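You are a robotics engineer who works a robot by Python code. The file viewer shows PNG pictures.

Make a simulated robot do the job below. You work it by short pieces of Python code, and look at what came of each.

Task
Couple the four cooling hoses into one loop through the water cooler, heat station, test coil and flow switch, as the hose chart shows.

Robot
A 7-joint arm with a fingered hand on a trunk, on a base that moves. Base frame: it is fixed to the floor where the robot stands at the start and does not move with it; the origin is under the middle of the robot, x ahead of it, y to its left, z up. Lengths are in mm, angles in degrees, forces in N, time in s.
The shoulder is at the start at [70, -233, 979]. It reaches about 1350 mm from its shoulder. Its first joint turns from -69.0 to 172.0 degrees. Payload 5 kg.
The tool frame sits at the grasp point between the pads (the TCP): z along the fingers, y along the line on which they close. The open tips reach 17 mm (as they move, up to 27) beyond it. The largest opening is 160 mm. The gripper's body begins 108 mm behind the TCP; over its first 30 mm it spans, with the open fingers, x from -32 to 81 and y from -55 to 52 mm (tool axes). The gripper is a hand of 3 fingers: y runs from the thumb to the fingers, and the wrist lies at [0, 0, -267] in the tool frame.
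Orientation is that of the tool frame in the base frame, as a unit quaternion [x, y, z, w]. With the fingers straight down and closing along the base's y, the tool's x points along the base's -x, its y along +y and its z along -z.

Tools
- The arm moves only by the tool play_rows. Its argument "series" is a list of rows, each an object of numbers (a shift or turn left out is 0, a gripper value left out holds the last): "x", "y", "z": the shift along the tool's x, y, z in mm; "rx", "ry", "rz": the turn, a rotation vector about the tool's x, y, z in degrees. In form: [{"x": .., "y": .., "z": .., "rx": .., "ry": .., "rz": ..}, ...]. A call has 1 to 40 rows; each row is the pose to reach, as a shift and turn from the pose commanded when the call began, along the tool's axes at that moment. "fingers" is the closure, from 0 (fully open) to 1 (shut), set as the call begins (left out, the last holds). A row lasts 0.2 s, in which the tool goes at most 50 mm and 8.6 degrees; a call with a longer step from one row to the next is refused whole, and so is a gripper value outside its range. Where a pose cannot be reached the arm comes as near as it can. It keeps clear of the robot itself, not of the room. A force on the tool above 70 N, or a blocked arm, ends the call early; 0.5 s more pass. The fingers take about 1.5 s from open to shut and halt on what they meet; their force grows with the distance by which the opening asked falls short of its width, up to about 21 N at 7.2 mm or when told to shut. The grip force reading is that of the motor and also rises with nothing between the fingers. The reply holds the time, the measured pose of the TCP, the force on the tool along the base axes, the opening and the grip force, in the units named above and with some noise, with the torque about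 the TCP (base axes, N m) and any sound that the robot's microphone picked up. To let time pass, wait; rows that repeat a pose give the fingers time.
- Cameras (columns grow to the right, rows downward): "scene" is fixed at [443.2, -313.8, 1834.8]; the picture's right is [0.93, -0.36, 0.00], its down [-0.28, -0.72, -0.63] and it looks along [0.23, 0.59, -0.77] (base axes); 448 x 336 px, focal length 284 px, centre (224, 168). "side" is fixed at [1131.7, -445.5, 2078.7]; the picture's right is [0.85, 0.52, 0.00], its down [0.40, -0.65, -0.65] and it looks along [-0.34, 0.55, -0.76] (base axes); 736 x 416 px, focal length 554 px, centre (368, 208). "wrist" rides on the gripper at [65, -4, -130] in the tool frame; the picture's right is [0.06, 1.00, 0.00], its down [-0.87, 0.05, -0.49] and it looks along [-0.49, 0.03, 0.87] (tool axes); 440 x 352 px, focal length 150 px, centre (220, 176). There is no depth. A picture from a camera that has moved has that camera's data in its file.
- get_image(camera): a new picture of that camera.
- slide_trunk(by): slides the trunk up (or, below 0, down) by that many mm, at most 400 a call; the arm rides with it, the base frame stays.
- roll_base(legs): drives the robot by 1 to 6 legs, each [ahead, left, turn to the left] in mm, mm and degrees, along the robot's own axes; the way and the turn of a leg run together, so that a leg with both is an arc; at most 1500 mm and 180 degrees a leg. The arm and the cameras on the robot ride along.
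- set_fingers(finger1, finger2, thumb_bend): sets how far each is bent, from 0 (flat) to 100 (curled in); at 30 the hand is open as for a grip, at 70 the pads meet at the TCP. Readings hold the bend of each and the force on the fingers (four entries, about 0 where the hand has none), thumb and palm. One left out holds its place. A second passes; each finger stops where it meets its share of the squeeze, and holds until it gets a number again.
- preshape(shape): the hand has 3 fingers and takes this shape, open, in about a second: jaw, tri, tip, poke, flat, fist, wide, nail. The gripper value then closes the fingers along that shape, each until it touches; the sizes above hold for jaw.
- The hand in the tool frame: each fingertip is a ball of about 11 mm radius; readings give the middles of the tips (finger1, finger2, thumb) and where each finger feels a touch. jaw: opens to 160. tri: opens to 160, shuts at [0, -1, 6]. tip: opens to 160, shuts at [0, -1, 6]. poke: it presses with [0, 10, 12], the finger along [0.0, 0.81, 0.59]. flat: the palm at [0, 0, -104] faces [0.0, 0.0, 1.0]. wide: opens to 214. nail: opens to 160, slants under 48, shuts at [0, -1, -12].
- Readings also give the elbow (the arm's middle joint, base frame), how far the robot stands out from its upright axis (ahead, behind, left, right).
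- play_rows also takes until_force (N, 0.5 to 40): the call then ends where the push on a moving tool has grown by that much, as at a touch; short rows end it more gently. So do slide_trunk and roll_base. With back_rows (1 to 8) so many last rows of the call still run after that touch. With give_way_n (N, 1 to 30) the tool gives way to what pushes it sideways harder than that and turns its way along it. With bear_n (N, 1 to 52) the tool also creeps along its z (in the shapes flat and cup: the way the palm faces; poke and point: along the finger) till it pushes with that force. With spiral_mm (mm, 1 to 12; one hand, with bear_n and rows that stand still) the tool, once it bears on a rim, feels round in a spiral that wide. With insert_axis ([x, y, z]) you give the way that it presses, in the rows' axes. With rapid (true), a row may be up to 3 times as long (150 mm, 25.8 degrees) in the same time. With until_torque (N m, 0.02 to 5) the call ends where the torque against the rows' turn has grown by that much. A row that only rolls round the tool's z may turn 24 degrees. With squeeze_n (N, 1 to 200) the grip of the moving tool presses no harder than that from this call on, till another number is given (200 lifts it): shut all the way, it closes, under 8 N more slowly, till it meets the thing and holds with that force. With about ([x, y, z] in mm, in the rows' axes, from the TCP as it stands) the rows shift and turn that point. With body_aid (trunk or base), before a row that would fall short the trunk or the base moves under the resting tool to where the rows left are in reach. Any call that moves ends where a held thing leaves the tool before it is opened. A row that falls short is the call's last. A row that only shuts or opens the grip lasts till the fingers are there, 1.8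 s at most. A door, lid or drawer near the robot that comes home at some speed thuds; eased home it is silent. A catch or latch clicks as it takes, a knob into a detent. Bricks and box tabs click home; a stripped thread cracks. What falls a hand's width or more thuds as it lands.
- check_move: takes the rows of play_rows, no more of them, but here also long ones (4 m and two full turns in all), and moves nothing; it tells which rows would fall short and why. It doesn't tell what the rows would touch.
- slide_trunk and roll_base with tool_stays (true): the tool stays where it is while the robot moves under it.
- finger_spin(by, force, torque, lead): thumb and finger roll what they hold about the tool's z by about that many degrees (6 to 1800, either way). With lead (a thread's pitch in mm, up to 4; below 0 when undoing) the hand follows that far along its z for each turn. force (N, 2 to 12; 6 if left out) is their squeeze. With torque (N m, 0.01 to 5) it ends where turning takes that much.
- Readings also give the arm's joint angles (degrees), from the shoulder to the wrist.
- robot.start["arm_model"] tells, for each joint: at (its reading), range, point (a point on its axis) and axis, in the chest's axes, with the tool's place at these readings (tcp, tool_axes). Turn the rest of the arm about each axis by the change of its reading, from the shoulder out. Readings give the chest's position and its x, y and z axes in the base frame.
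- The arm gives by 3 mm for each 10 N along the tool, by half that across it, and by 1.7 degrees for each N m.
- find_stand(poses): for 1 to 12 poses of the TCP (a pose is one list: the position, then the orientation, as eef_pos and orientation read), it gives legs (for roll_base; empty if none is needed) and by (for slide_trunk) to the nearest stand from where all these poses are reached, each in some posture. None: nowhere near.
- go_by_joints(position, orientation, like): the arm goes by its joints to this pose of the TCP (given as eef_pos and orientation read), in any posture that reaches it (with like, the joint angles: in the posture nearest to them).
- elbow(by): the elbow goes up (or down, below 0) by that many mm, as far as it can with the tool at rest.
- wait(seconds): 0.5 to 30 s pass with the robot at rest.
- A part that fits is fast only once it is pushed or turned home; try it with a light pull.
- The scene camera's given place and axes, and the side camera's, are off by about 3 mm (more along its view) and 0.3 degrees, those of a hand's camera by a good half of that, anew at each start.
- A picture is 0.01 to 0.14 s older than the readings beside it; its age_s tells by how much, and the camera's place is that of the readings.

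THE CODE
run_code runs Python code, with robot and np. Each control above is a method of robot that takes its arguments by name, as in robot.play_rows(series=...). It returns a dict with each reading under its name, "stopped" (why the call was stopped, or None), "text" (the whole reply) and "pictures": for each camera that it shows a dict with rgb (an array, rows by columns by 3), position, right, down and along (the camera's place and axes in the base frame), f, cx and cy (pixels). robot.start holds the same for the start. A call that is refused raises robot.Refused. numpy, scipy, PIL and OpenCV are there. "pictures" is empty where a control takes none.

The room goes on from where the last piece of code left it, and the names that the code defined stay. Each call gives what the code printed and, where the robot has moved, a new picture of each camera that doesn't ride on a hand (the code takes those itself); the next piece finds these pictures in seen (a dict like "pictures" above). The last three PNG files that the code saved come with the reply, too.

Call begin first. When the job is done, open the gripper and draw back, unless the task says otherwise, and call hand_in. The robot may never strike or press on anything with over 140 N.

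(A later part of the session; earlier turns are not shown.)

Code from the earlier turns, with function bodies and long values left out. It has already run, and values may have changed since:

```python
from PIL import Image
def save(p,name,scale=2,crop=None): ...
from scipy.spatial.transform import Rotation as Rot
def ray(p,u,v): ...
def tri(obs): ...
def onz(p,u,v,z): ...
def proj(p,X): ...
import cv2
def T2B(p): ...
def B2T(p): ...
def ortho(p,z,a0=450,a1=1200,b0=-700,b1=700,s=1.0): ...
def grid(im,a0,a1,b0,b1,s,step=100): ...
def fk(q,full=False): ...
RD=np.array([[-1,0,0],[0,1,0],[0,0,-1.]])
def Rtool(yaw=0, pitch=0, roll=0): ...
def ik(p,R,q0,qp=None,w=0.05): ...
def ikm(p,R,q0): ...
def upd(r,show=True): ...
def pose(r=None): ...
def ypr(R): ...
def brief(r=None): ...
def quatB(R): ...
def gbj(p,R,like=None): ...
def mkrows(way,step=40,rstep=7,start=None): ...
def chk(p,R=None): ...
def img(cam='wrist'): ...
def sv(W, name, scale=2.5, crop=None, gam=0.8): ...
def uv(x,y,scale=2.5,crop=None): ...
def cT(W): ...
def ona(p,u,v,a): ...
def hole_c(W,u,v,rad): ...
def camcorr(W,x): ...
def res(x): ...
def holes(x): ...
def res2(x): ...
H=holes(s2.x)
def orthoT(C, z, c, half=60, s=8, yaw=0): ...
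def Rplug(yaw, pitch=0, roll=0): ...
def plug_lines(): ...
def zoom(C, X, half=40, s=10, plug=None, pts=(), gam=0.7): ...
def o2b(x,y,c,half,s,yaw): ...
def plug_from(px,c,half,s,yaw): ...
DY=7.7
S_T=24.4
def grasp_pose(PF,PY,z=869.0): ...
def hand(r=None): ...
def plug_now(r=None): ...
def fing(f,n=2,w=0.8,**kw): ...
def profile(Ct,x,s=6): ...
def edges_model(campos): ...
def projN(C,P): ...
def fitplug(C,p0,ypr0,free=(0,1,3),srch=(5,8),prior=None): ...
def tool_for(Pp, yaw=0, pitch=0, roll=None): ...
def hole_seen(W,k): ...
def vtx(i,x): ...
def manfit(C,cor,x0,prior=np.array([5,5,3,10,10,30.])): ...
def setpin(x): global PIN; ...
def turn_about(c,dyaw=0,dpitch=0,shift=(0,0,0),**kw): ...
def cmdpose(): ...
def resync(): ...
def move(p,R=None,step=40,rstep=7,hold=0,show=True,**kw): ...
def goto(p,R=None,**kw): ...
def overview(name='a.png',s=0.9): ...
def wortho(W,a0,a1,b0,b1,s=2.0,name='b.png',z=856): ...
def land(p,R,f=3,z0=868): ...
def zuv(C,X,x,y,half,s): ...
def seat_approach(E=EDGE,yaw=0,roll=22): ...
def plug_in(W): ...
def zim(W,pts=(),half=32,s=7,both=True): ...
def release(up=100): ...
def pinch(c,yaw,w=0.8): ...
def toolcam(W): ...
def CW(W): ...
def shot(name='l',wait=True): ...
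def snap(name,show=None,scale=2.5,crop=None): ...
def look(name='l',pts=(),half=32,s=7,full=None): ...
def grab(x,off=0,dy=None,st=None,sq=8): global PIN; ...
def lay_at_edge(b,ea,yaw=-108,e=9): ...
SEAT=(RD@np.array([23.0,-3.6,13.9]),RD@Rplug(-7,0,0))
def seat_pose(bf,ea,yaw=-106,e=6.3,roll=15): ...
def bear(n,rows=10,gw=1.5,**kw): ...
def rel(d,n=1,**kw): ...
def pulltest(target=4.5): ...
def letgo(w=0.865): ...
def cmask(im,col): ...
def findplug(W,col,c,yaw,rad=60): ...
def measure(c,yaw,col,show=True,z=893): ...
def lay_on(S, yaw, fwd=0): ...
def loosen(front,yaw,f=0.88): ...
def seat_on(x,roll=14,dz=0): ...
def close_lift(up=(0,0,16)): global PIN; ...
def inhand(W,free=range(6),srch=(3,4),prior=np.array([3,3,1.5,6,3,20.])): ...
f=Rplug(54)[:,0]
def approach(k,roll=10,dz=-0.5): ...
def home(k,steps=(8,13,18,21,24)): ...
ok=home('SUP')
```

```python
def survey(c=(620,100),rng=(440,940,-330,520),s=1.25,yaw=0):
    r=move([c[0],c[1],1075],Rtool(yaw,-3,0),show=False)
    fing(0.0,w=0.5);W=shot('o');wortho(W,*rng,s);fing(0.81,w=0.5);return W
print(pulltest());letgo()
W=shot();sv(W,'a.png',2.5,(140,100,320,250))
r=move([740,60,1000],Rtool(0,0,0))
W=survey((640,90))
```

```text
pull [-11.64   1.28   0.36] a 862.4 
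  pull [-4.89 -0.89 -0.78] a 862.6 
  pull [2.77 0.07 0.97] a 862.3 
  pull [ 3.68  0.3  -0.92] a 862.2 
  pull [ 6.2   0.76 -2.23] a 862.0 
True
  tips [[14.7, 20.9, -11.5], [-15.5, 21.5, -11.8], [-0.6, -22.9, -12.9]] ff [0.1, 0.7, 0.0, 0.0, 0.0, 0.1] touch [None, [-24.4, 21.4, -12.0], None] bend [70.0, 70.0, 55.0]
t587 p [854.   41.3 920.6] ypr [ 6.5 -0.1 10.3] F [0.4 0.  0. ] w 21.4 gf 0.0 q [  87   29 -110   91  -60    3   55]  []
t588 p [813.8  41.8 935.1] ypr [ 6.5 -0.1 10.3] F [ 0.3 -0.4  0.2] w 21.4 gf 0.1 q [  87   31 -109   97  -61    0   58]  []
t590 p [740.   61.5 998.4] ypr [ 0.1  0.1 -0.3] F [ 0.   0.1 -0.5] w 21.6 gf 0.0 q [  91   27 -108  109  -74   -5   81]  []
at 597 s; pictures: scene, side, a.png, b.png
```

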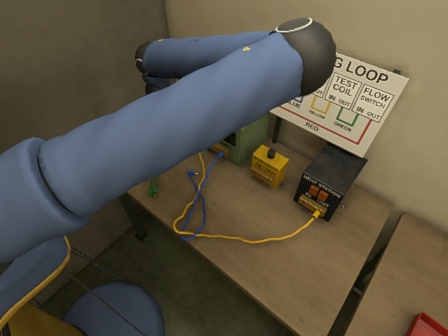

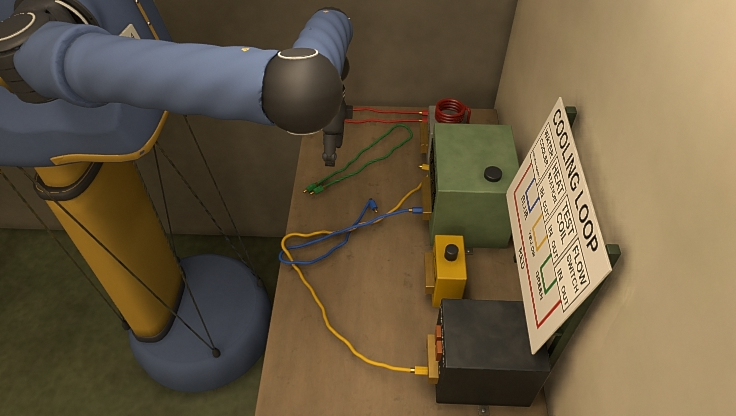

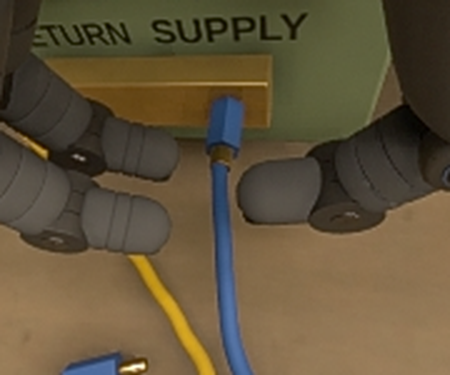

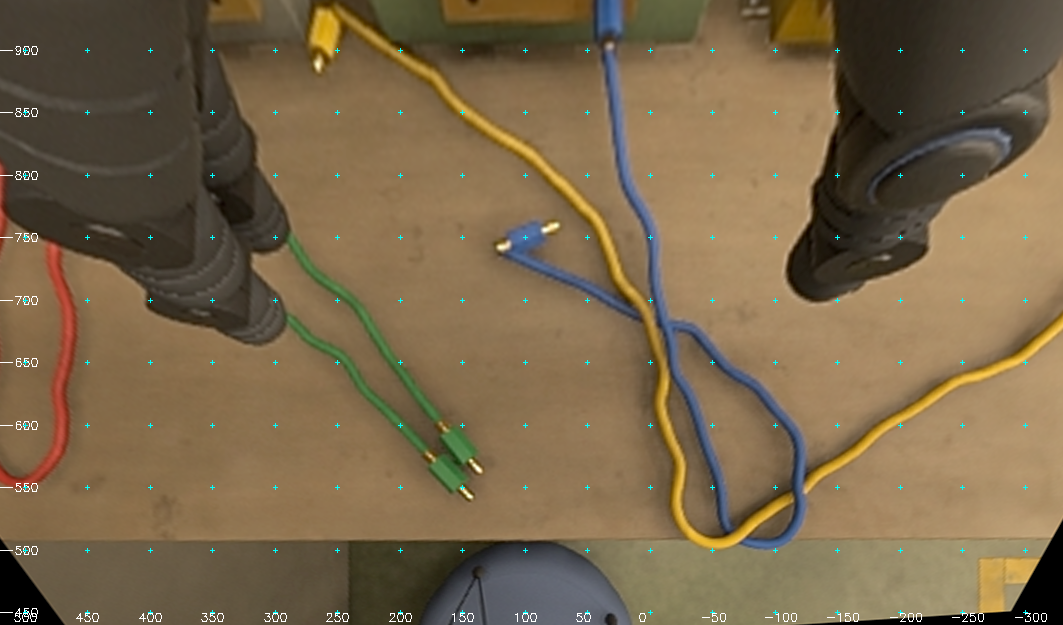

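```python
fing(0.77,w=0.5)
r=move([800,160,980],Rtool(15,6,2))
r=goto([840,160,900],Rtool(15,6,2),step=15)
W=shot();wortho(W,760,930,40,290,3.2,'a.png',855)
```

```text
t600 p [801.  160.4 981.3] ypr [15.2  5.5  2. ] F [0.2 0.4 0.2] w 34.4 gf 0.0 q [  96   16 -118  100  -60   -3   68]  []
t602 p [840.5 159.7 899.4] ypr [15.1  5.9  2.1] F [-1.  -0.7  0.6] w 34.4 gf 0.2 q [  91   13 -120   91  -56   -4   61]  []
at 603 s; pictures: scene, side, a.png
```

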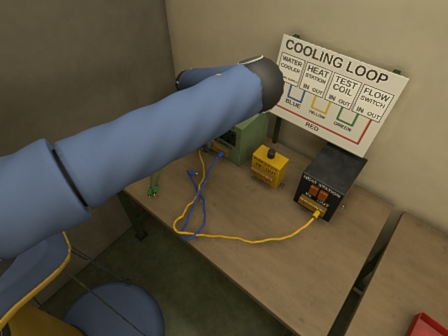

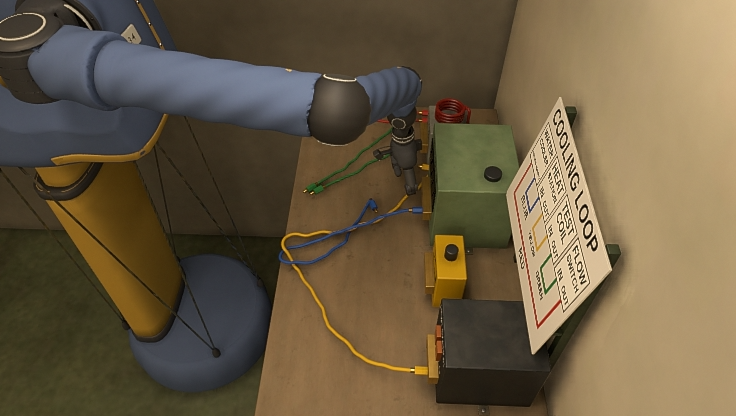

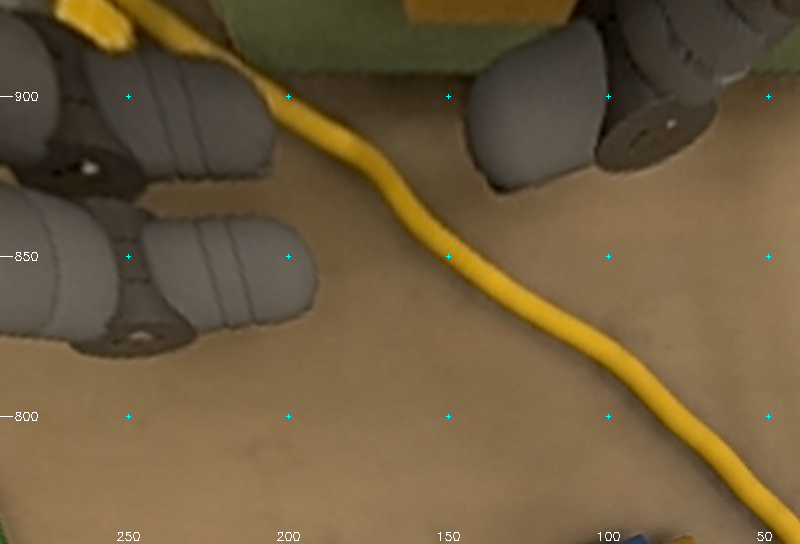

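```python
r=land([849,151,0],Rtool(18,6,2),z0=868)
if pose()[0][2]<853.5:
    r=upd(robot.play_rows(series=[{}]*6,fingers=1.0,squeeze_n=6,bear_n=3));resync()
    p,R=pose();move(p+[-5,0,1.5],R,step=2,show=False)
    r=move([800,150,851],Rtool(45,0,1),step=6,rstep=3)
    r=move([765,175,852],Rtool(70,0,0.5),step=6,rstep=3)
    W=shot();wortho(W,640,930,60,420,2.2,'a.png',857)
```

```text
t604 p [848.3 152.  868.3] ypr [18.1  6.1  1.9] F [ 0.1 -0.4 -0.1] w 34.4 gf 0.1 q [  89   13 -122   88  -53   -4   56]  []
t607 p [847.6 150.9 850.5] ypr [18.1  6.1  2. ] F [0.3 0.5 1. ] w 36.2 gf 0.1 q [  87   13 -122   86  -52   -5   55] STOP:stopped in row 14: the force on the tool changed by as much as was asked; the commanded pose now lies on the row's line, as far along as the tool got []
  tips [[14.8, 29.1, -12.1], [-15.1, 29.3, -10.1], [-0.4, -29.6, -13.0]] ff [1.3, 0.0, 0.0, 0.0, 0.2, 0.1] touch [[20.7, 22.3, -0.8], None, None] bend [66.0, 66.0, 51.0]
t609 p [847.6 151.2 850.5] ypr [18.2  6.1  1.9] F [0.1 0.3 2.3] w 2.5 gf 6.5 q [  87   13 -122   86  -52   -5   55]  []
t612 p [799.2 149.  851.3] ypr [44.7  0.1  0.9] F [ 0.2  0.1 -0.9] w 2.0 gf 3.1 q [  91   10 -127   90  -53    1   34]  []
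t615 p [764.7 173.7 850.7] ypr [69.8  0.2  0.5] F [-0.  -0.2  0.3] w 2.1 gf 3.1 q [  90    8 -126   93  -54   -1   13]  []
at 616 s; pictures: scene, side, a.png
```

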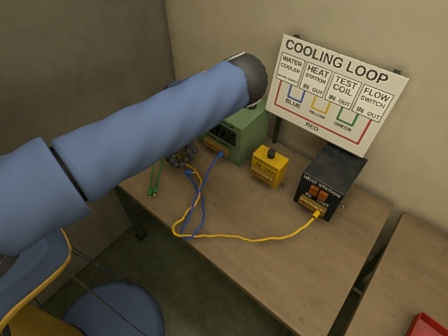

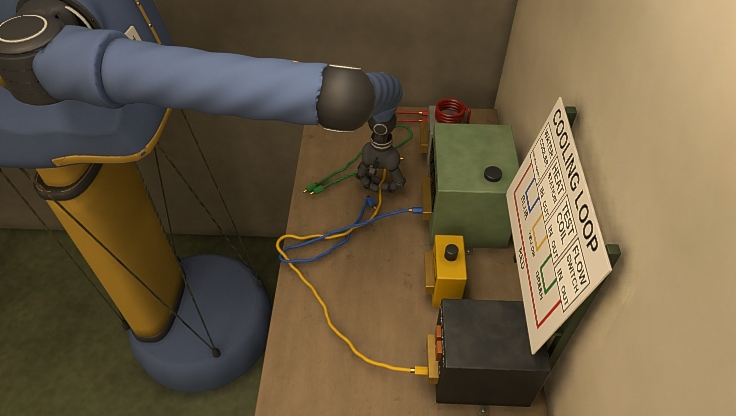

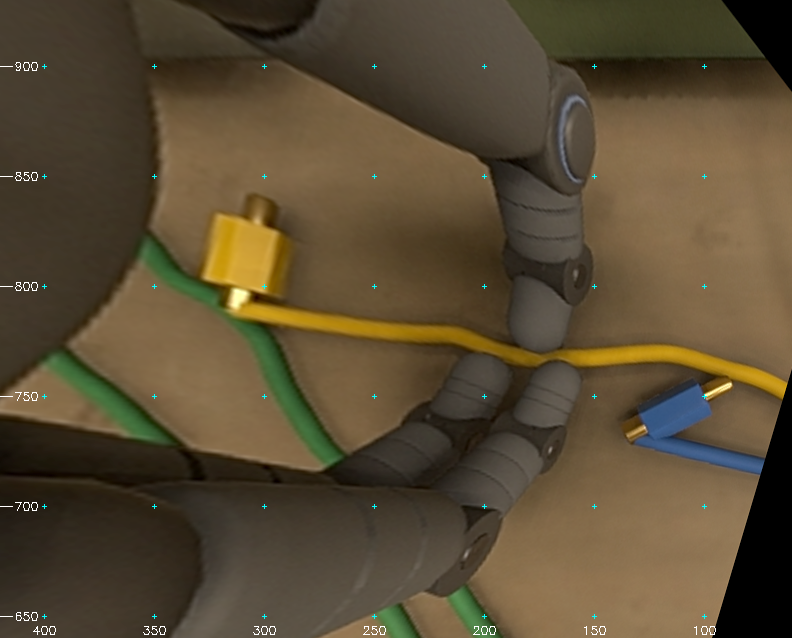

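```python
r=move([785,140,852],Rtool(75,0,0.5),step=5,rstep=3)
fing(0.84,w=0.5);p,R=cmdpose();move(p+[0,0,70],R,step=15);fing(0.81,w=0.5)
r=move([790,280,950],Rtool(10,0),step=25)
W=shot();wortho(W,640,930,60,420,2.2,'a.png',857)
```

```text
t618 p [784.6 139.7 852.5] ypr [74.6  0.3  0.7] F [0.7 0.6 1.3] w 2.1 gf 2.7 q [  90   12 -124   92  -56   -1    4]  []
t622 p [784.3 141.  924.3] ypr [74.8  0.3  0.5] F [0.2 0.1 0.2] w 25.7 gf 0.0 q [  94   14 -121   96  -60    1    6]  []
t625 p [789.  279.8 946.6] ypr [ 9.9 -0.3 -0.2] F [0.2 0.6 0.2] w 28.9 gf 0.0 q [  88    3 -109   86  -71   -1   72]  []
at 626 s; pictures: scene, side, a.png
```

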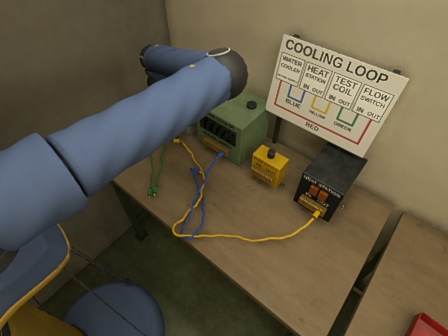

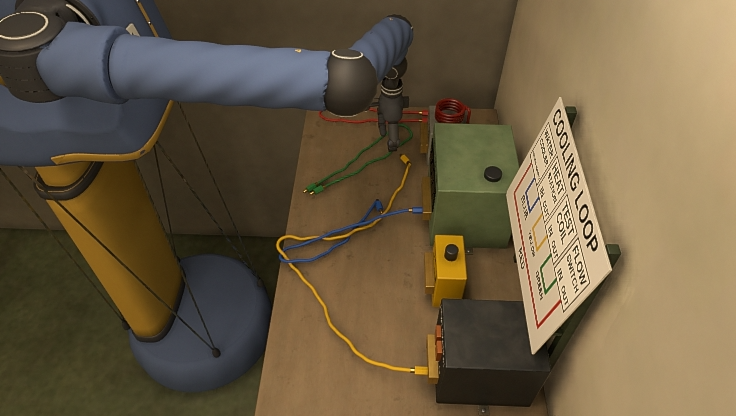

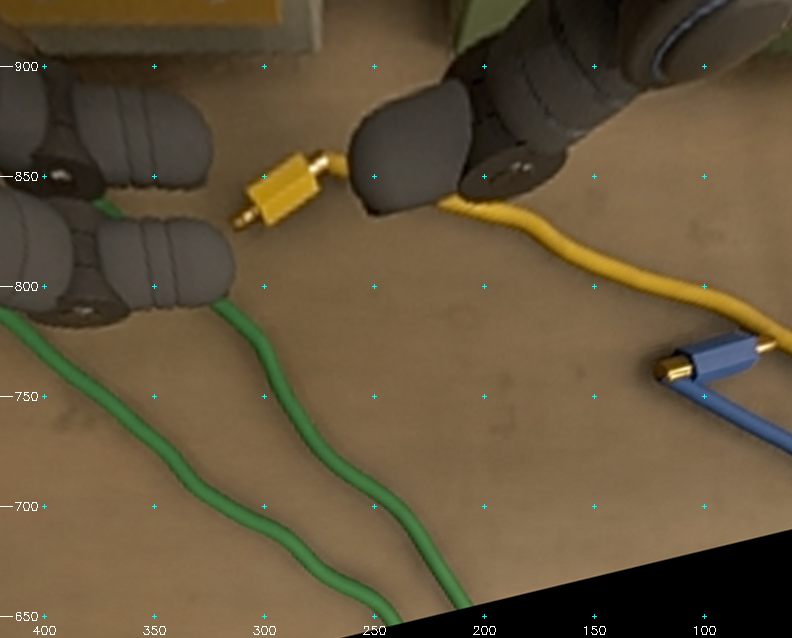

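```python
fing(0.79,w=0.5)
r=move([811,153,900],Rtool(45,0,0.5),step=25)
r=land([811,154,0],Rtool(45,0,0.5),z0=866)
if pose()[0][2]<852:
    r=upd(robot.play_rows(series=[{}]*6,fingers=1.0,squeeze_n=8,bear_n=3));resync()
    p,R=pose();move(p+[-6,0,8],R,step=3,show=False)
    r=move([770,175,895],Rtool(70,0,0),step=8,rstep=4)
    r=move([690,205,895],Rtool(105,0,0),step=8,rstep=4)
    W=shot();sv(W,'a.png',1.6)
```

```text
t629 p [812.6 152.  899.6] ypr [45.1  0.1  0.3] F [-0.3 -0.7  0. ] w 32.0 gf 0.1 q [  89   13 -117   90  -62   -1   31]  []
t630 p [812.5 153.5 867.5] ypr [45.1  0.   0.4] F [ 0.7 -0.5  0.1] w 32.0 gf 0.1 q [  87   12 -119   88  -60   -1   30]  []
t634 p [811.9 155.3 847.4] ypr [45.1  0.1  0.3] F [-1.3 -0.3  0.8] w 33.8 gf 0.0 q [  86   12 -119   86  -60   -2   30] STOP:stopped in row 15: the force on the tool changed by as much as was asked; the commanded pose now lies on the row's line, as far along as the tool got []
  tips [[15.4, 27.0, -11.9], [-14.4, 27.0, -12.4], [-0.2, -29.0, -12.5]] ff [0.0, 0.1, 0.0, 0.0, 1.0, 0.0] touch [None, None, [-0.1, -28.9, -0.7]] bend [66.0, 66.0, 52.0]
t636 p [811.7 156.6 849.1] ypr [45.1  0.1  0.3] F [0.4 0.8 3.5] w 0.0 gf 8.2 q [  86   12 -119   86  -60   -2   30]  []
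t639 p [770.9 174.2 895.6] ypr [69.8  0.   0.3] F [ 0.8  0.4 -0.1] w 0.0 gf 8.2 q [  91   10 -121   94  -59   -1   13]  []
t642 p [691.3 204.  897.1] ypr [104.8   0.1   0. ] F [ 0.7  0.3 -1.3] w 0.0 gf 8.2 q [  93    7 -124  103  -57   -4  -12]  []
at 643 s; pictures: scene, side, a.png
```

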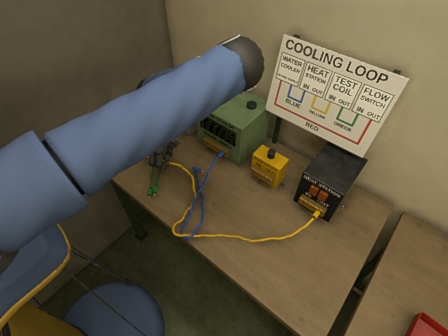

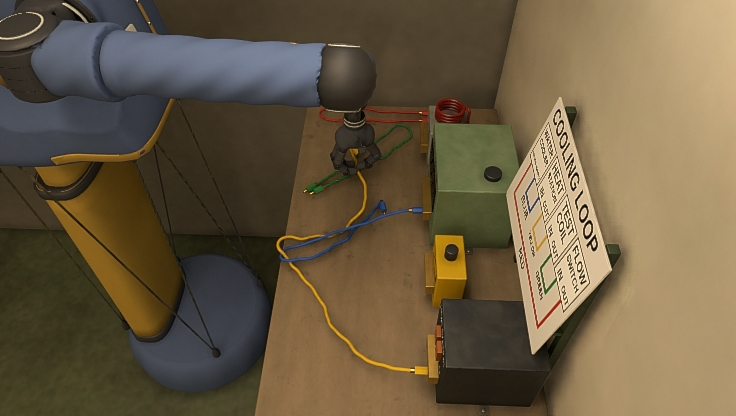

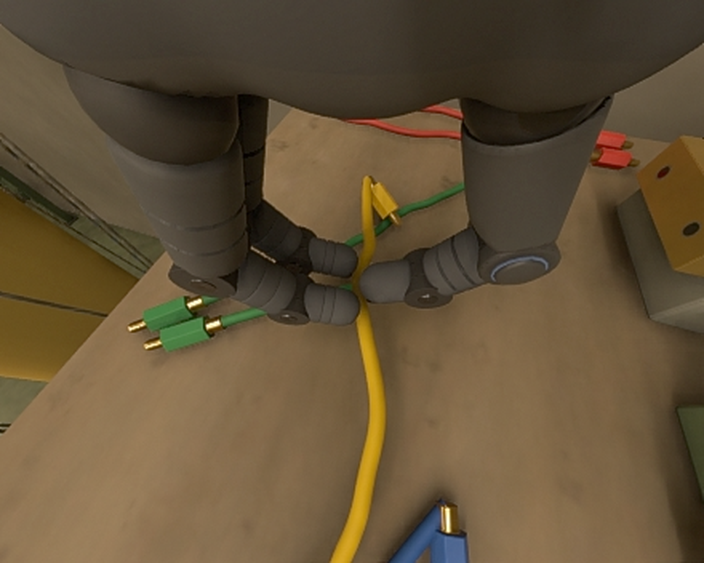

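```python
r=move([680,215,922],Rtool(110,0,0),step=8,rstep=4)
r=move([640,275,922],Rtool(120,0,0),step=8,rstep=4)
r=upd(robot.wait(seconds=1),False)
r=move([645,265,895],Rtool(120,0,0),step=4,rstep=4)
W=shot();A=np.asarray(W['rgb'])[::-1,::-1][60:240,110:340]
r=move([665,230,860],Rtool(120,0,0),step=4,rstep=4,until_force=4)
W=shot();B=np.asarray(W['rgb'])[::-1,::-1][60:240,110:340]
save({'rgb':255*(np.hstack([A,B])/255.)**0.8},'a.png',2.3)
```

```text
t644 p [678.8 216.1 921.8] ypr [110.3  -0.   -0.3] F [-0.  -0.7 -0.4] w 0.0 gf 8.0 q [  96    6 -124  106  -56   -3  -14]  []
t646 p [639.8 275.1 922.4] ypr [120.1  -0.    0. ] F [ 0.7 -0.3  0.4] w 0.0 gf 8.1 q [  95   -1 -123  105  -56   -4  -18]  []
t649 p [644.1 263.2 893.8] ypr [120.1   0.1   0. ] F [-0.2  0.2 -0.4] w 0.0 gf 8.0 q [  93    0 -125  103  -55   -5  -20]  []
t653 p [664.5 229.3 859.5] ypr [120.3   0.1   0. ] F [0.4 0.9 0. ] w 0.0 gf 8.1 q [  91    3 -127  102  -54   -6  -24]  []
at 654 s; pictures: scene, side, a.png
```

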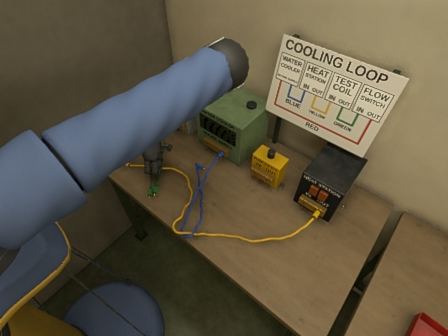

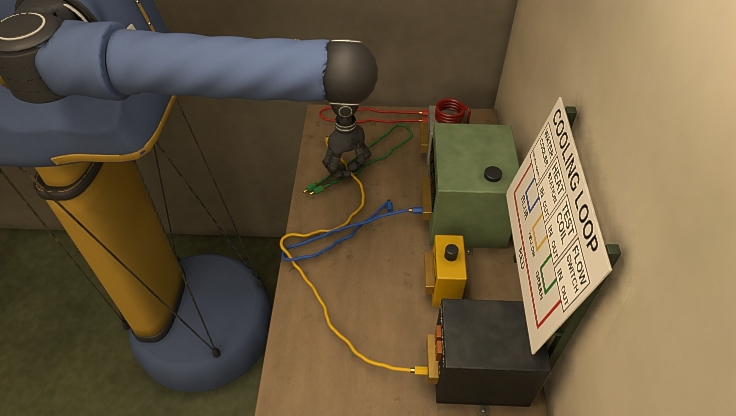

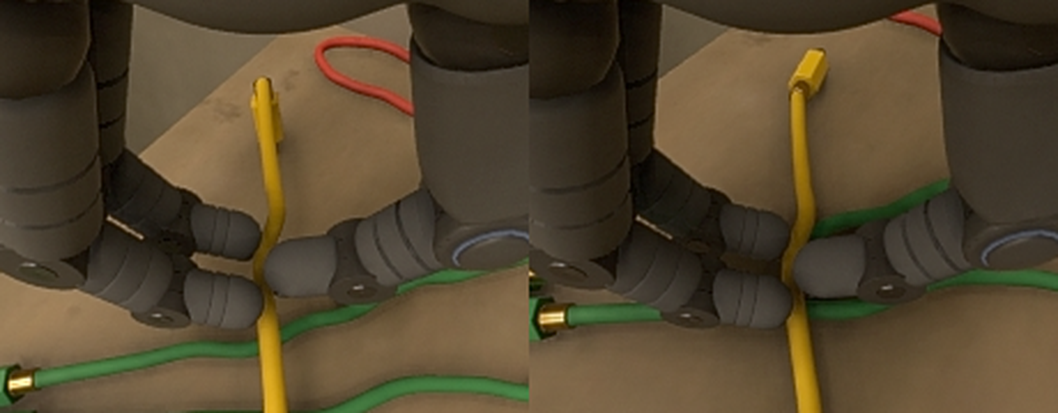

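```python
fing(0.83,w=0.5);p,R=cmdpose();move(p+[0,0,80],R,step=15)
W=survey((600,190),(470,900,-200,540),1.4,yaw=20)
```

```text
t658 p [664.6 229.5 941.2] ypr [120.3   0.1  -0.1] F [-1.1 -0.2 -0.8] w 27.3 gf 0.0 q [  97    5 -123  107  -57   -2  -21]  []
at 667 s; pictures: scene, side, b.png
```

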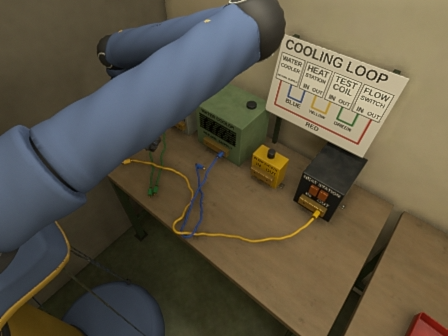

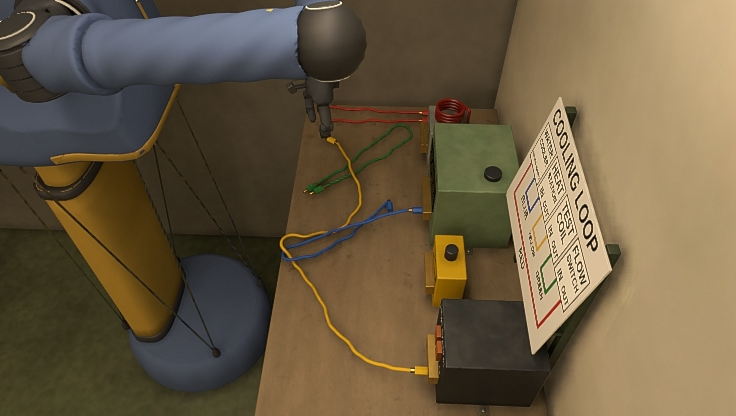

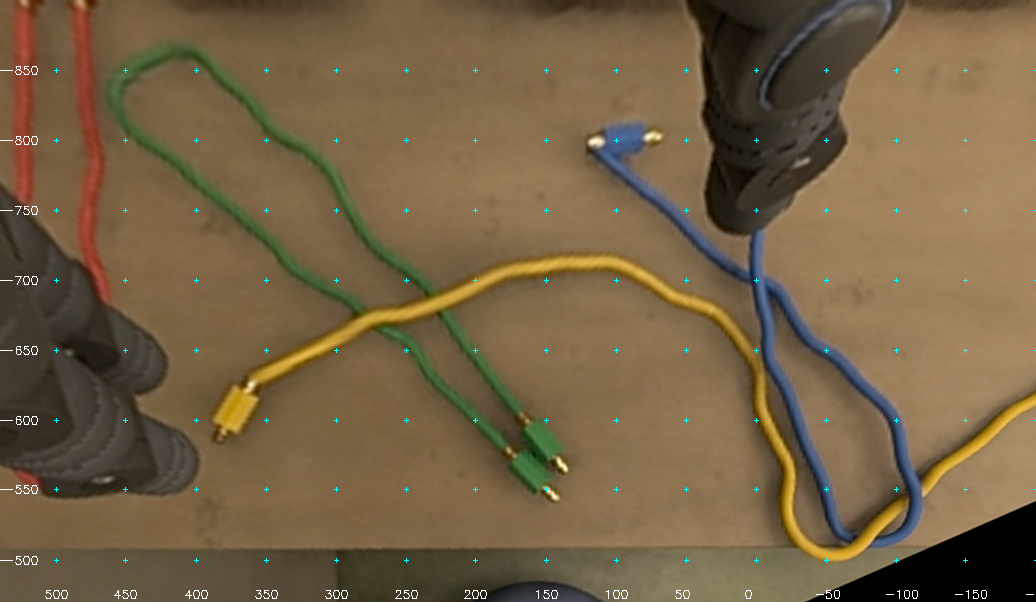

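```python
def strand(W,col,c,yaw,rad=22,z=855):
    C=CW(W);s=2;g=np.arange(-rad,rad,1/s);aa,bb=np.meshgrid(c[0]+g,c[1]+g,indexing='ij')
    q=projN(C,np.c_[aa.ravel(),bb.ravel(),np.full(aa.size,z)]).reshape(*aa.shape,2).astype(np.float32)-0.5
    m=cmask(cv2.remap(np.asarray(C['rgb']).astype(np.uint8),q[...,0],q[...,1],cv2.INTER_LINEAR),col)&(np.hypot(aa-c[0],bb-c[1])<rad)
    P=np.c_[aa[m],bb[m]];mu=P.mean(0);w_,v=np.linalg.eigh(np.cov(P.T));y=np.degrees(np.arctan2(v[1,1],v[0,1]));y=yaw+(y-yaw+90)%180-90
    print('strand',mu,'yaw %.1f'%y,'width %.1f'%np.sqrt(12*w_[0]),'n',len(P));return mu,y
r=move([740,370,960],Rtool(55,0));r=goto([785,417,900],Rtool(55,0),step=20)
W=shot();SC,SY=strand(W,'g',(762,390),50);SC,SY=strand(W,'g',SC,50);wortho(W,680,860,290,500,2.5,'c.png',855)
r=move([680,390,940],Rtool(110,0),show=False)
x=measure((607,372),150,'y')
```

```text
t669 p [740.7 368.  959.7] ypr [54.8 -0.3 -0.2] F [-0.   0.9 -0.4] w 31.3 gf 0.1 q [  96   -8 -119   86  -61    7   39]  []
t672 p [786.1 419.  898.2] ypr [54.8 -0.2 -0.2] F [-0.2 -0.8 -0.1] w 31.3 gf 0.0 q [  89  -14 -121   70  -60    9   32]  []
strand [760.69 391.06] yaw 51.4 width 7.3 n 1255
strand [760.64 390.99] yaw 51.3 width 7.3 n 1260
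t676 p [586.6 383.4 892.7] ypr [157.7   0.2  -0.2] F [-1.  -0.6 -0.5] w 31.3 gf 0.0 q [  92  -11 -120  100  -60   -3  -49]  []
plug [591.86 376.7  859.   148.23   0.     0.  ] score 9.5
at 677 s; pictures: scene, side, c.png, b.png
```

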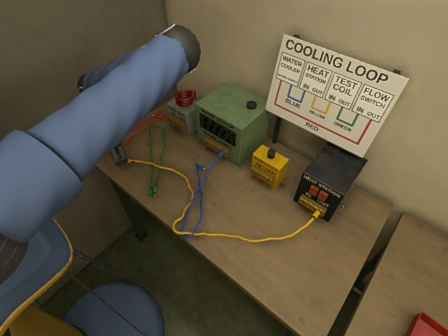

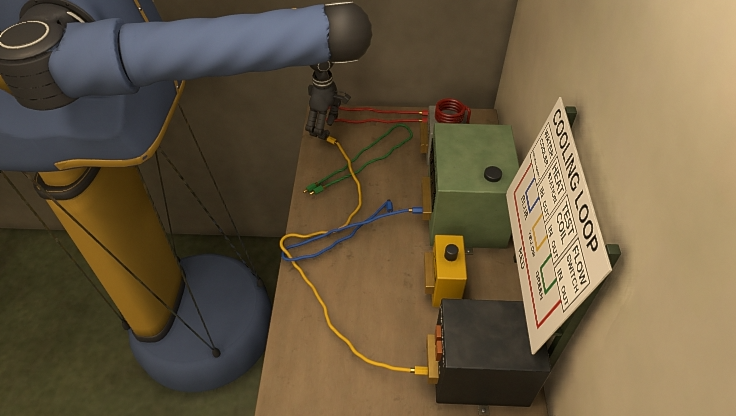

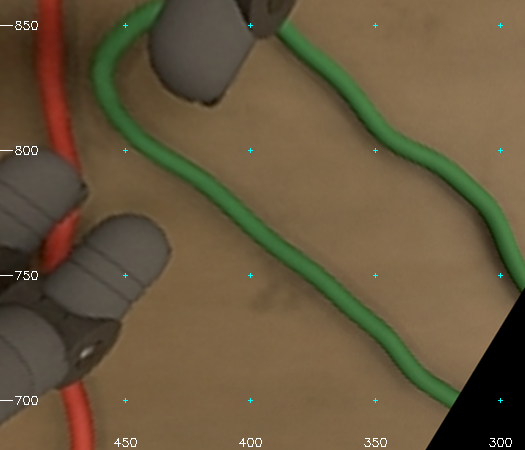

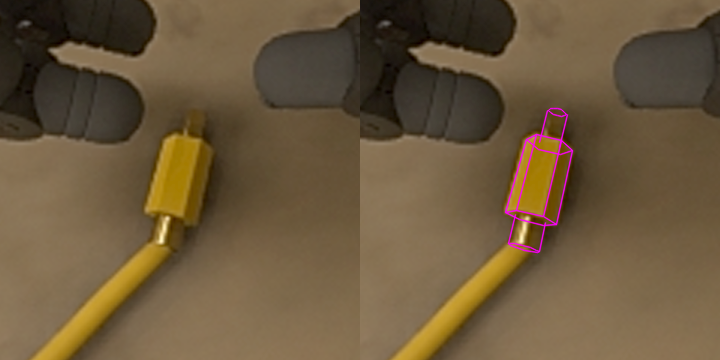

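```python
if grab(x,st=23):
    r=move([640,370,905],Rtool(130,0),step=10,rstep=4)
    r=move([790,395,900],Rtool(58,0),step=10,rstep=5)
    r=goto([812,400,885],Rtool(58,0),step=10,rstep=4)
    W=shot();PIN=inhand(W);hand()
    SC,SY=strand(W,'g',SC,50,rad=18);wortho(W,680,860,290,500,2.5,'b.png',855)
```

```text
t678 p [609.9 361.1 872.1] ypr [155.8   0.1   0.6] F [0.9 0.1 0.4] w 31.3 gf 0.0 q [  91   -9 -121   98  -59   -3  -51]  []
t683 p [610.7 362.6 850.2] ypr [155.8   0.    0.6] F [-0.2 -0.2 -0.2] w 31.3 gf 0.1 q [  88   -9 -120   96  -61   -5  -52] STOP:stopped in row 18: the force on the tool changed by as much as was asked; the commanded pose now lies on the row's line, as far along as the tool got []
  tips [[14.9, 26.6, -12.2], [-15.3, 25.8, -12.3], [-0.7, -27.4, -12.3]] ff [0.1, 0.1, 0.1, 0.0, 0.3, 0.0] touch [None, None, [-0.8, -27.3, -1.3]] bend [67.0, 67.0, 53.0]
t686 p [610.7 362.7 850. ] ypr [155.8   0.    0.6] F [1.  0.9 2.4] w 11.1 gf 5.6 q [  88   -9 -120   96  -61   -5  -52]  []
t687 p [612.  362.  863.2] ypr [155.8   0.1   0.6] F [-0.4  0.5 -0.4] w 9.2 gf 5.1 q [  89   -8 -119   97  -61   -4  -52]  []
  tips [[15.5, 12.7, -11.5], [-15.0, 15.7, -11.4], [0.1, -20.1, -12.2]] ff [2.4, 3.3, 0.0, 0.0, 6.8, 0.0] touch [[11.7, 4.9, -8.8], [-15.7, 8.5, -9.6], [-0.3, -10.9, -7.9]] bend [74.0, 72.0, 57.0]
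  in hand (fwd,left,up,yaw,pitch,roll) [ 23.42  -0.46   7.93  -3.98   0.83 -21.71] score 6.0
t689 p [639.7 369.6 906.3] ypr [130.   -0.    0.1] F [-0.2  1.3  0. ] w 8.5 gf 7.9 q [  89   -6 -114   96  -67   -3  -29]  []
t693 p [789.6 395.8 899.2] ypr [58.2 -0.   0.2] F [-0.  -0.2 -0.1] w 8.4 gf 8.0 q [  82   -8 -105   71  -74   -3   21]  []
t694 p [810.9 400.5 883.7] ypr [58.2  0.1  0.1] F [ 0.3 -0.3 -0.9] w 8.4 gf 7.5 q [  82   -9 -106   66  -73   -2   17]  []
  in hand (fwd,left,up,yaw,pitch,roll) [23.21 -0.29  8.54  1.88 -0.26  3.7 ] score 8.7
  tips [[15.2, 10.5, -11.1], [-15.0, 15.7, -11.4], [0.1, -20.1, -12.2]] ff [4.0, 3.6, 0.0, 0.0, 7.6, 0.1] touch [[13.3, 4.3, -9.7], [-15.2, 8.0, -6.8], [0.2, -11.2, -7.7]] bend [74.0, 72.0, 57.0]
strand [759.44 391.99] yaw 51.7 width 7.4 n 1045
at 695 s; pictures: scene, side, a.png, b.png
```

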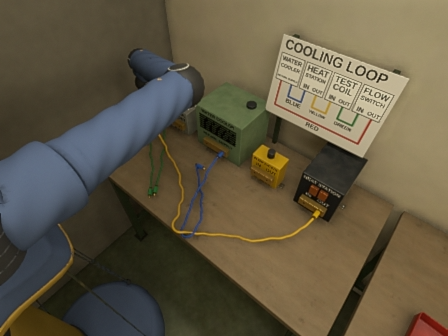

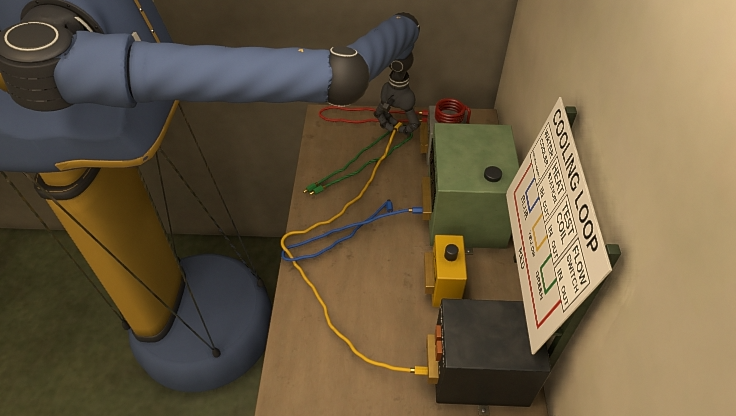

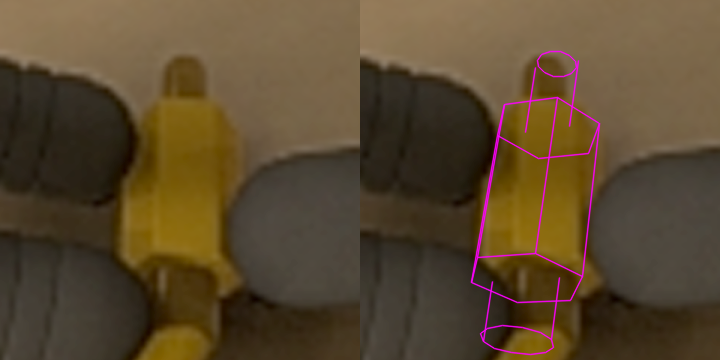

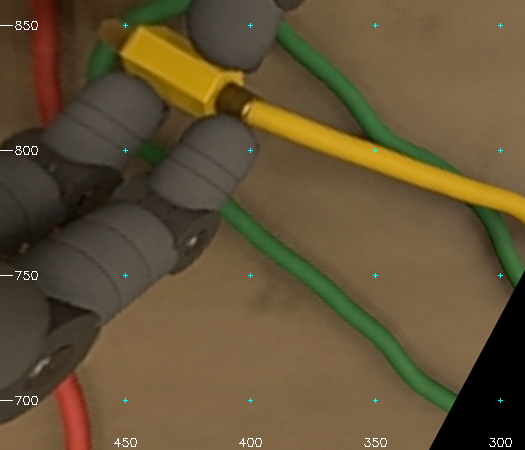

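```python
print(SEAT[0],RD@SEAT[0],Rot.from_matrix(RD@SEAT[1]).as_euler('ZYX',degrees=True));print(RD)
```

```text
[-23.   -3.6 -13.9] [23.  -3.6 13.9] [-7.  0.  0.]
[[-1.  0.  0.]
 [ 0.  1.  0.]
 [ 0.  0. -1.]]
at 695 s; pictures: none, as the robot has not moved
```

```python
overview()
W=shot();brief();hand();sv(W,'b.png',2.2);print(SC,SY,DY,S_T)
```

```text
t695 p [810.7 400.6 883.6] ypr [58.2  0.1  0.1] F [-0.2  0.5 -0.1] w 8.4 gf 8.1 q [  82   -9 -106   66  -73   -2   17]  []
  tips [[15.2, 10.5, -11.1], [-15.0, 15.7, -11.4], [0.1, -20.1, -12.2]] ff [4.0, 3.6, 0.0, 0.0, 7.6, 0.0] touch [[12.6, 3.2, -9.1], [-15.2, 7.5, -8.3], [-0.2, -10.5, -8.6]] bend [74.0, 72.0, 57.0]
[759.44 391.99] 51.705476523560094 7.7 24.4
at 695 s; pictures: scene, side, a.png, b.png
```

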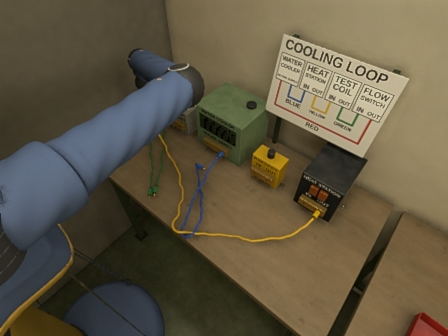

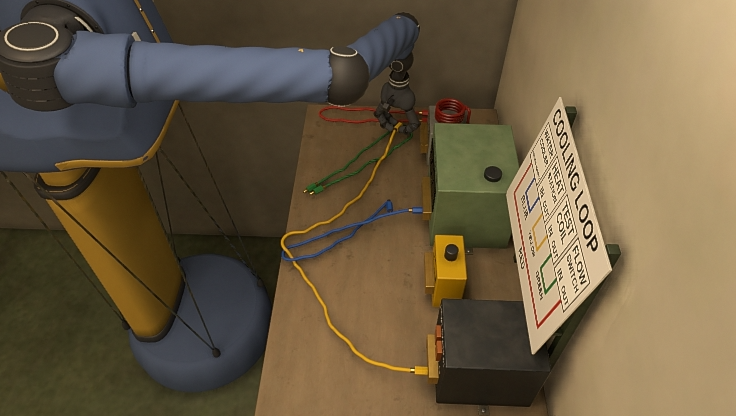

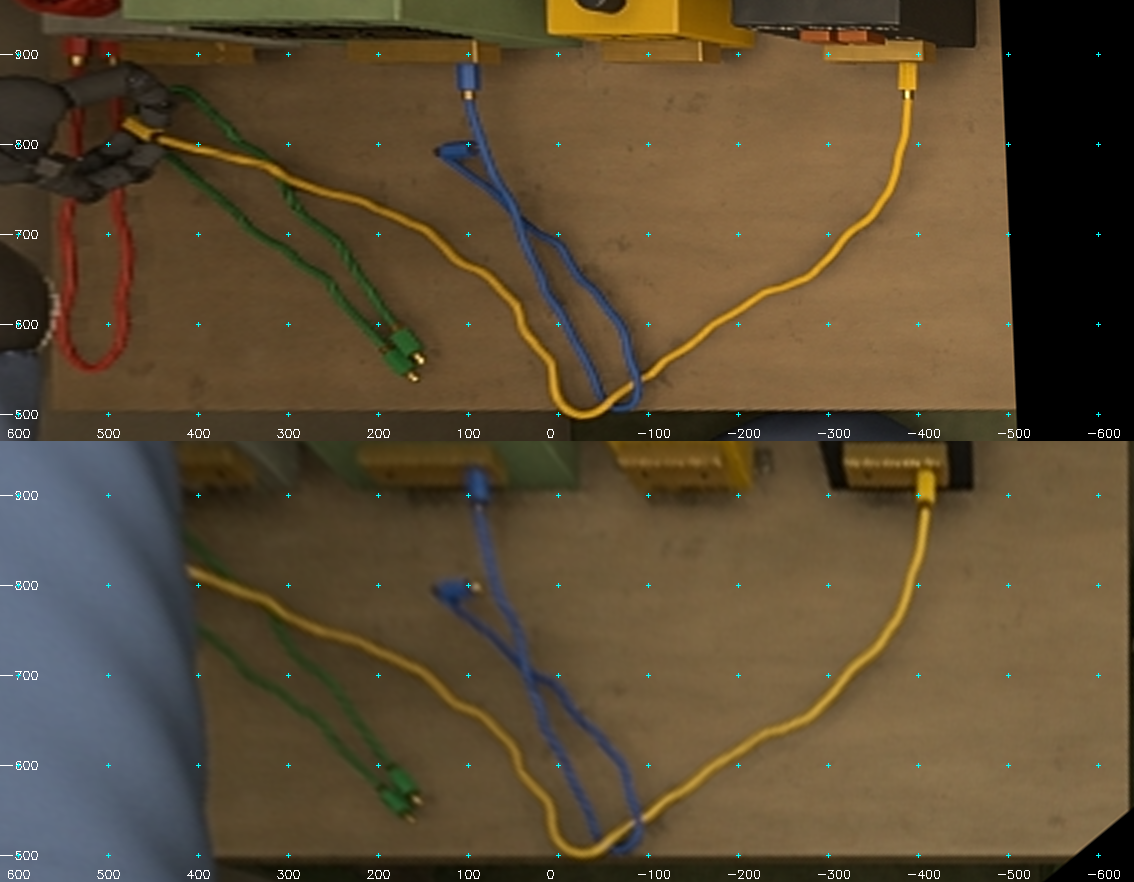

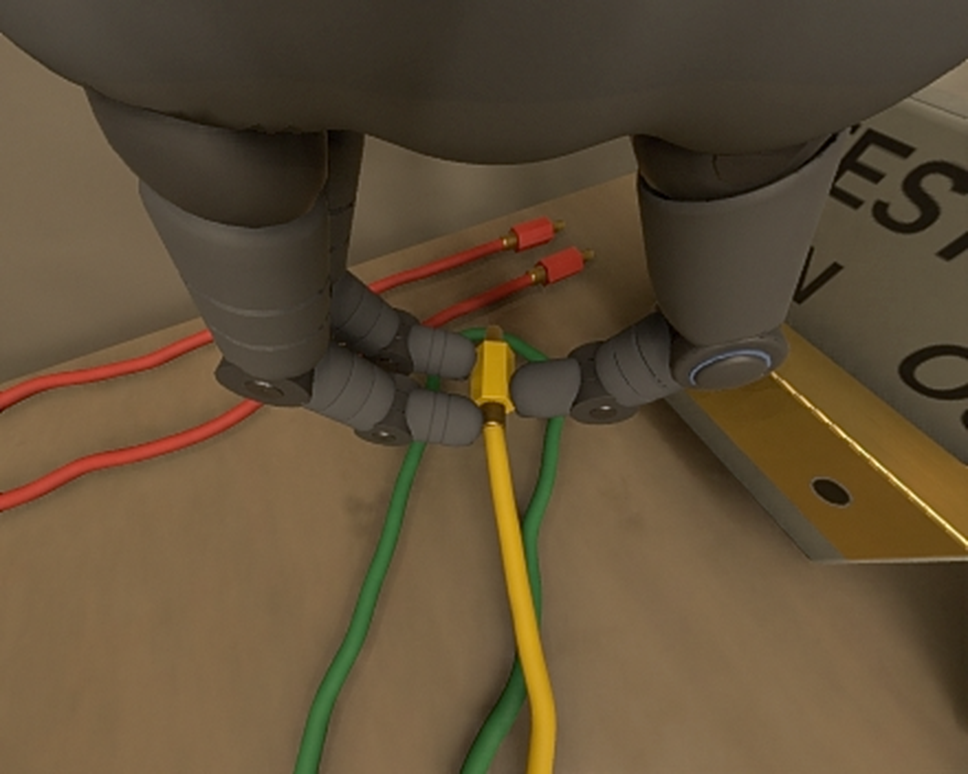

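```python
f=Rplug(SY)[:,0];front=np.array([*SC,867.])+f*14
fw=RD@PIN[1][:,0];dy=np.degrees(np.arctan2(fw[1],fw[0]));print(dy)
R=Rtool(SY-dy,0,0.5);p=front-R@PIN[0];print(p)
goto([p[0],p[1],880],R,step=8,rstep=3)
goto([p[0],p[1],868],R,step=4)
W=shot();hand();Q=inhand(W)
Image.fromarray(zoom(CW(W),np.array([*SC,857.]),60,4,None,[np.array([*SC,855.])+f*k for k in (-70,-50,-30,30,50,70)])).save('a.png')
```

```text
1.8781194642810226
[752.87 385.48 858.46]
t698 p [753.7 384.9 878.5] ypr [49.9  0.   0.6] F [ 0.2 -0.5 -0.4] w 8.4 gf 8.1 q [  83   -6 -108   77  -71   -3   34]  []
t699 p [752.8 386.4 868.3] ypr [49.8 -0.1  0.2] F [-0.6  0.2 -0.8] w 8.4 gf 7.9 q [  82   -7 -109   76  -71   -4   33]  []
  tips [[15.2, 10.5, -11.1], [-15.0, 15.7, -11.4], [0.1, -20.1, -12.2]] ff [4.1, 3.6, 0.0, 0.0, 7.5, 0.1] touch [[12.8, 4.6, -8.9], [-14.8, 7.6, -8.5], [0.0, -10.5, -7.9]] bend [74.0, 72.0, 57.0]
  in hand (fwd,left,up,yaw,pitch,roll) [22.99 -0.34  8.38  1.84 -0.85  4.04] score 8.4
at 699 s; pictures: scene, side, a.png
```

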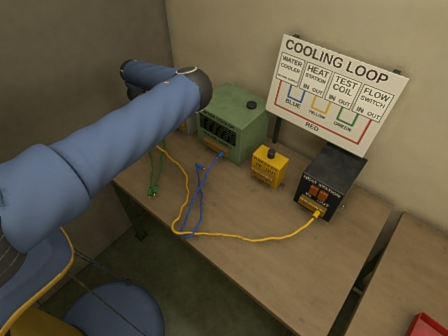

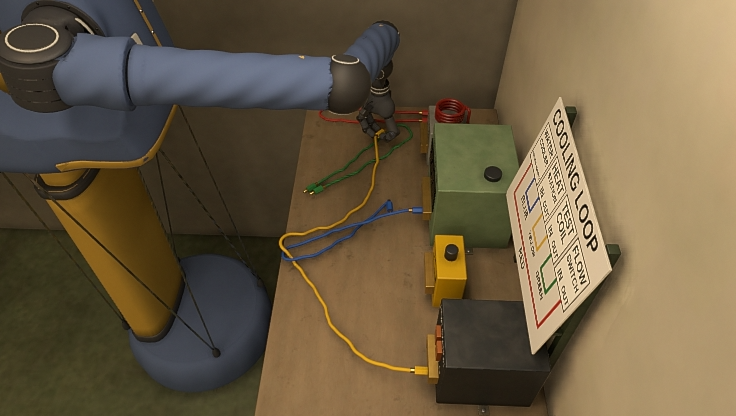

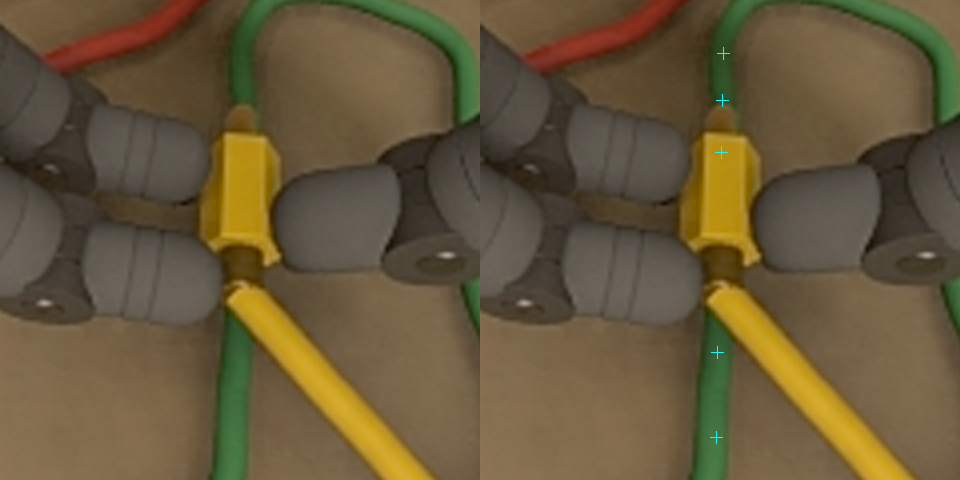

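```python
p0,R=cmdpose()
r=move([p0[0]+0.4,p0[1]-0.4,855],R,step=1,until_force=2);hand()
r=upd(robot.wait(seconds=0.6));print(B2T(r['mean force']))
W=shot();hand();Q=inhand(W);Image.fromarray(zim(W,half=34,s=7)).save('a.png')
```

```text
t703 p [753.6 386.6 857.8] ypr [49.8  0.1  0.2] F [-0.2 -0.8  1.1] w 8.4 gf 7.6 q [  81   -7 -109   76  -70   -4   33] STOP:stopped in row 13: the force on the tool changed by as much as was asked; the commanded pose now lies on the row's line, as far along as the tool got []
  tips [[15.2, 10.5, -11.1], [-15.0, 15.7, -11.4], [0.1, -20.1, -12.2]] ff [4.0, 4.1, 0.0, 0.1, 8.2, 0.1] touch [[13.2, 3.9, -9.9], [-14.7, 7.9, -9.2], [-0.1, -11.4, -7.9]] bend [74.0, 72.0, 57.0]
t703 p [753.6 386.6 857.8] ypr [49.8  0.1  0.2] F [-0.4 -1.1  1.1] w 8.4 gf 8.1 q [  81   -7 -109   76  -70   -4   33]  []
[-0.1  -0.31  1.12]
  tips [[15.2, 10.5, -11.1], [-15.0, 15.7, -11.4], [0.1, -20.1, -12.2]] ff [4.2, 4.0, 0.0, 0.1, 8.2, 0.0] touch [[12.8, 4.0, -8.4], [-15.4, 8.4, -8.2], [-0.3, -10.2, -8.5]] bend [74.0, 72.0, 57.0]
  in hand (fwd,left,up,yaw,pitch,roll) [23.08 -0.4   8.71  1.75 -0.2   3.85] score 8.6
at 704 s; pictures: scene, side, a.png
```

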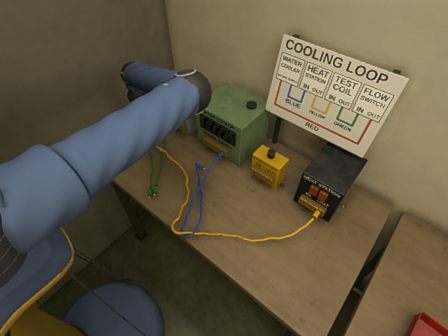

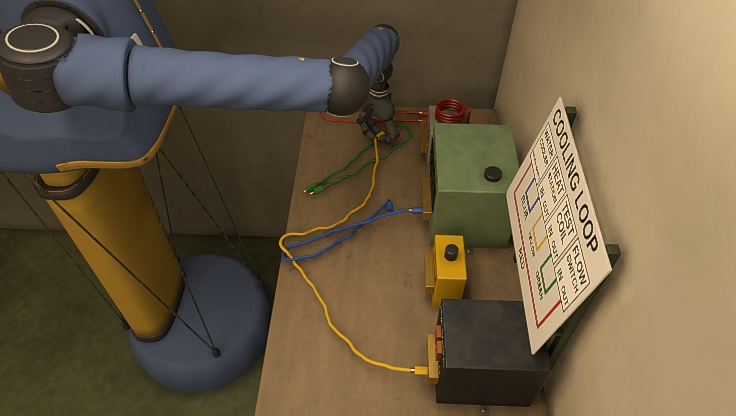

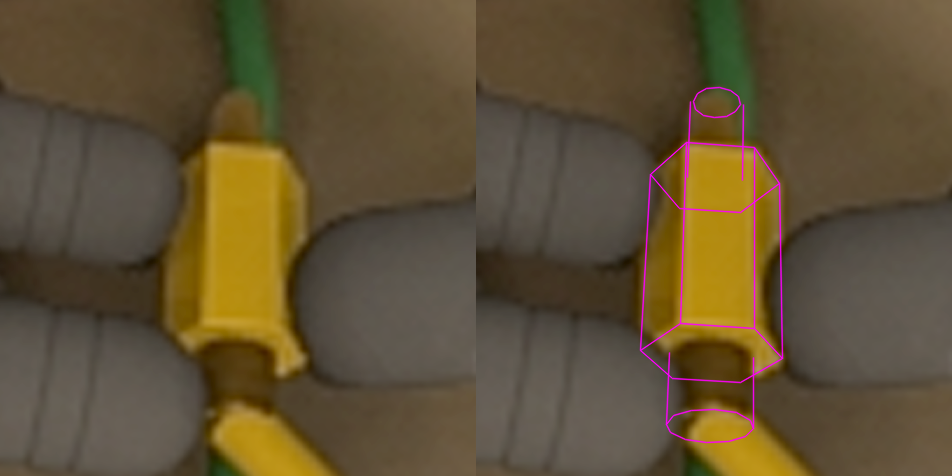

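```python
resync()
r=fing(0.914,w=0.5);brief();hand()
W=shot();hand();Q=inhand(W);Image.fromarray(zim(W,half=34,s=7)).save('a.png')
```

```text
t706 p [753.6 386.6 857.5] ypr [49.8  0.1  0.2] F [-0.4 -0.   0.2] w 14.4 gf 0.0 q [  81   -7 -109   76  -70   -4   33]  []
  tips [[15.0, 18.3, -12.3], [-15.0, 18.5, -12.7], [-0.1, -19.0, -13.3]] ff [0.0, 0.5, 0.0, 0.0, 0.7, 0.1] touch [None, [-14.9, 8.5, -9.5], [0.0, -10.0, -9.0]] bend [71.0, 72.0, 58.0]
  tips [[15.0, 18.3, -12.3], [-14.4, 16.7, -11.3], [-0.1, -19.0, -13.3]] ff [0.0, 0.7, 0.0, 0.1, 0.8, 0.0] touch [None, [-14.6, 8.0, -9.2], [-1.3, -10.3, -7.6]] bend [71.0, 72.0, 58.0]
  in hand (fwd,left,up,yaw,pitch,roll) [22.41 -1.61  9.37 -6.73  0.85  6.81] score 8.8
at 707 s; pictures: scene, side, a.png
```

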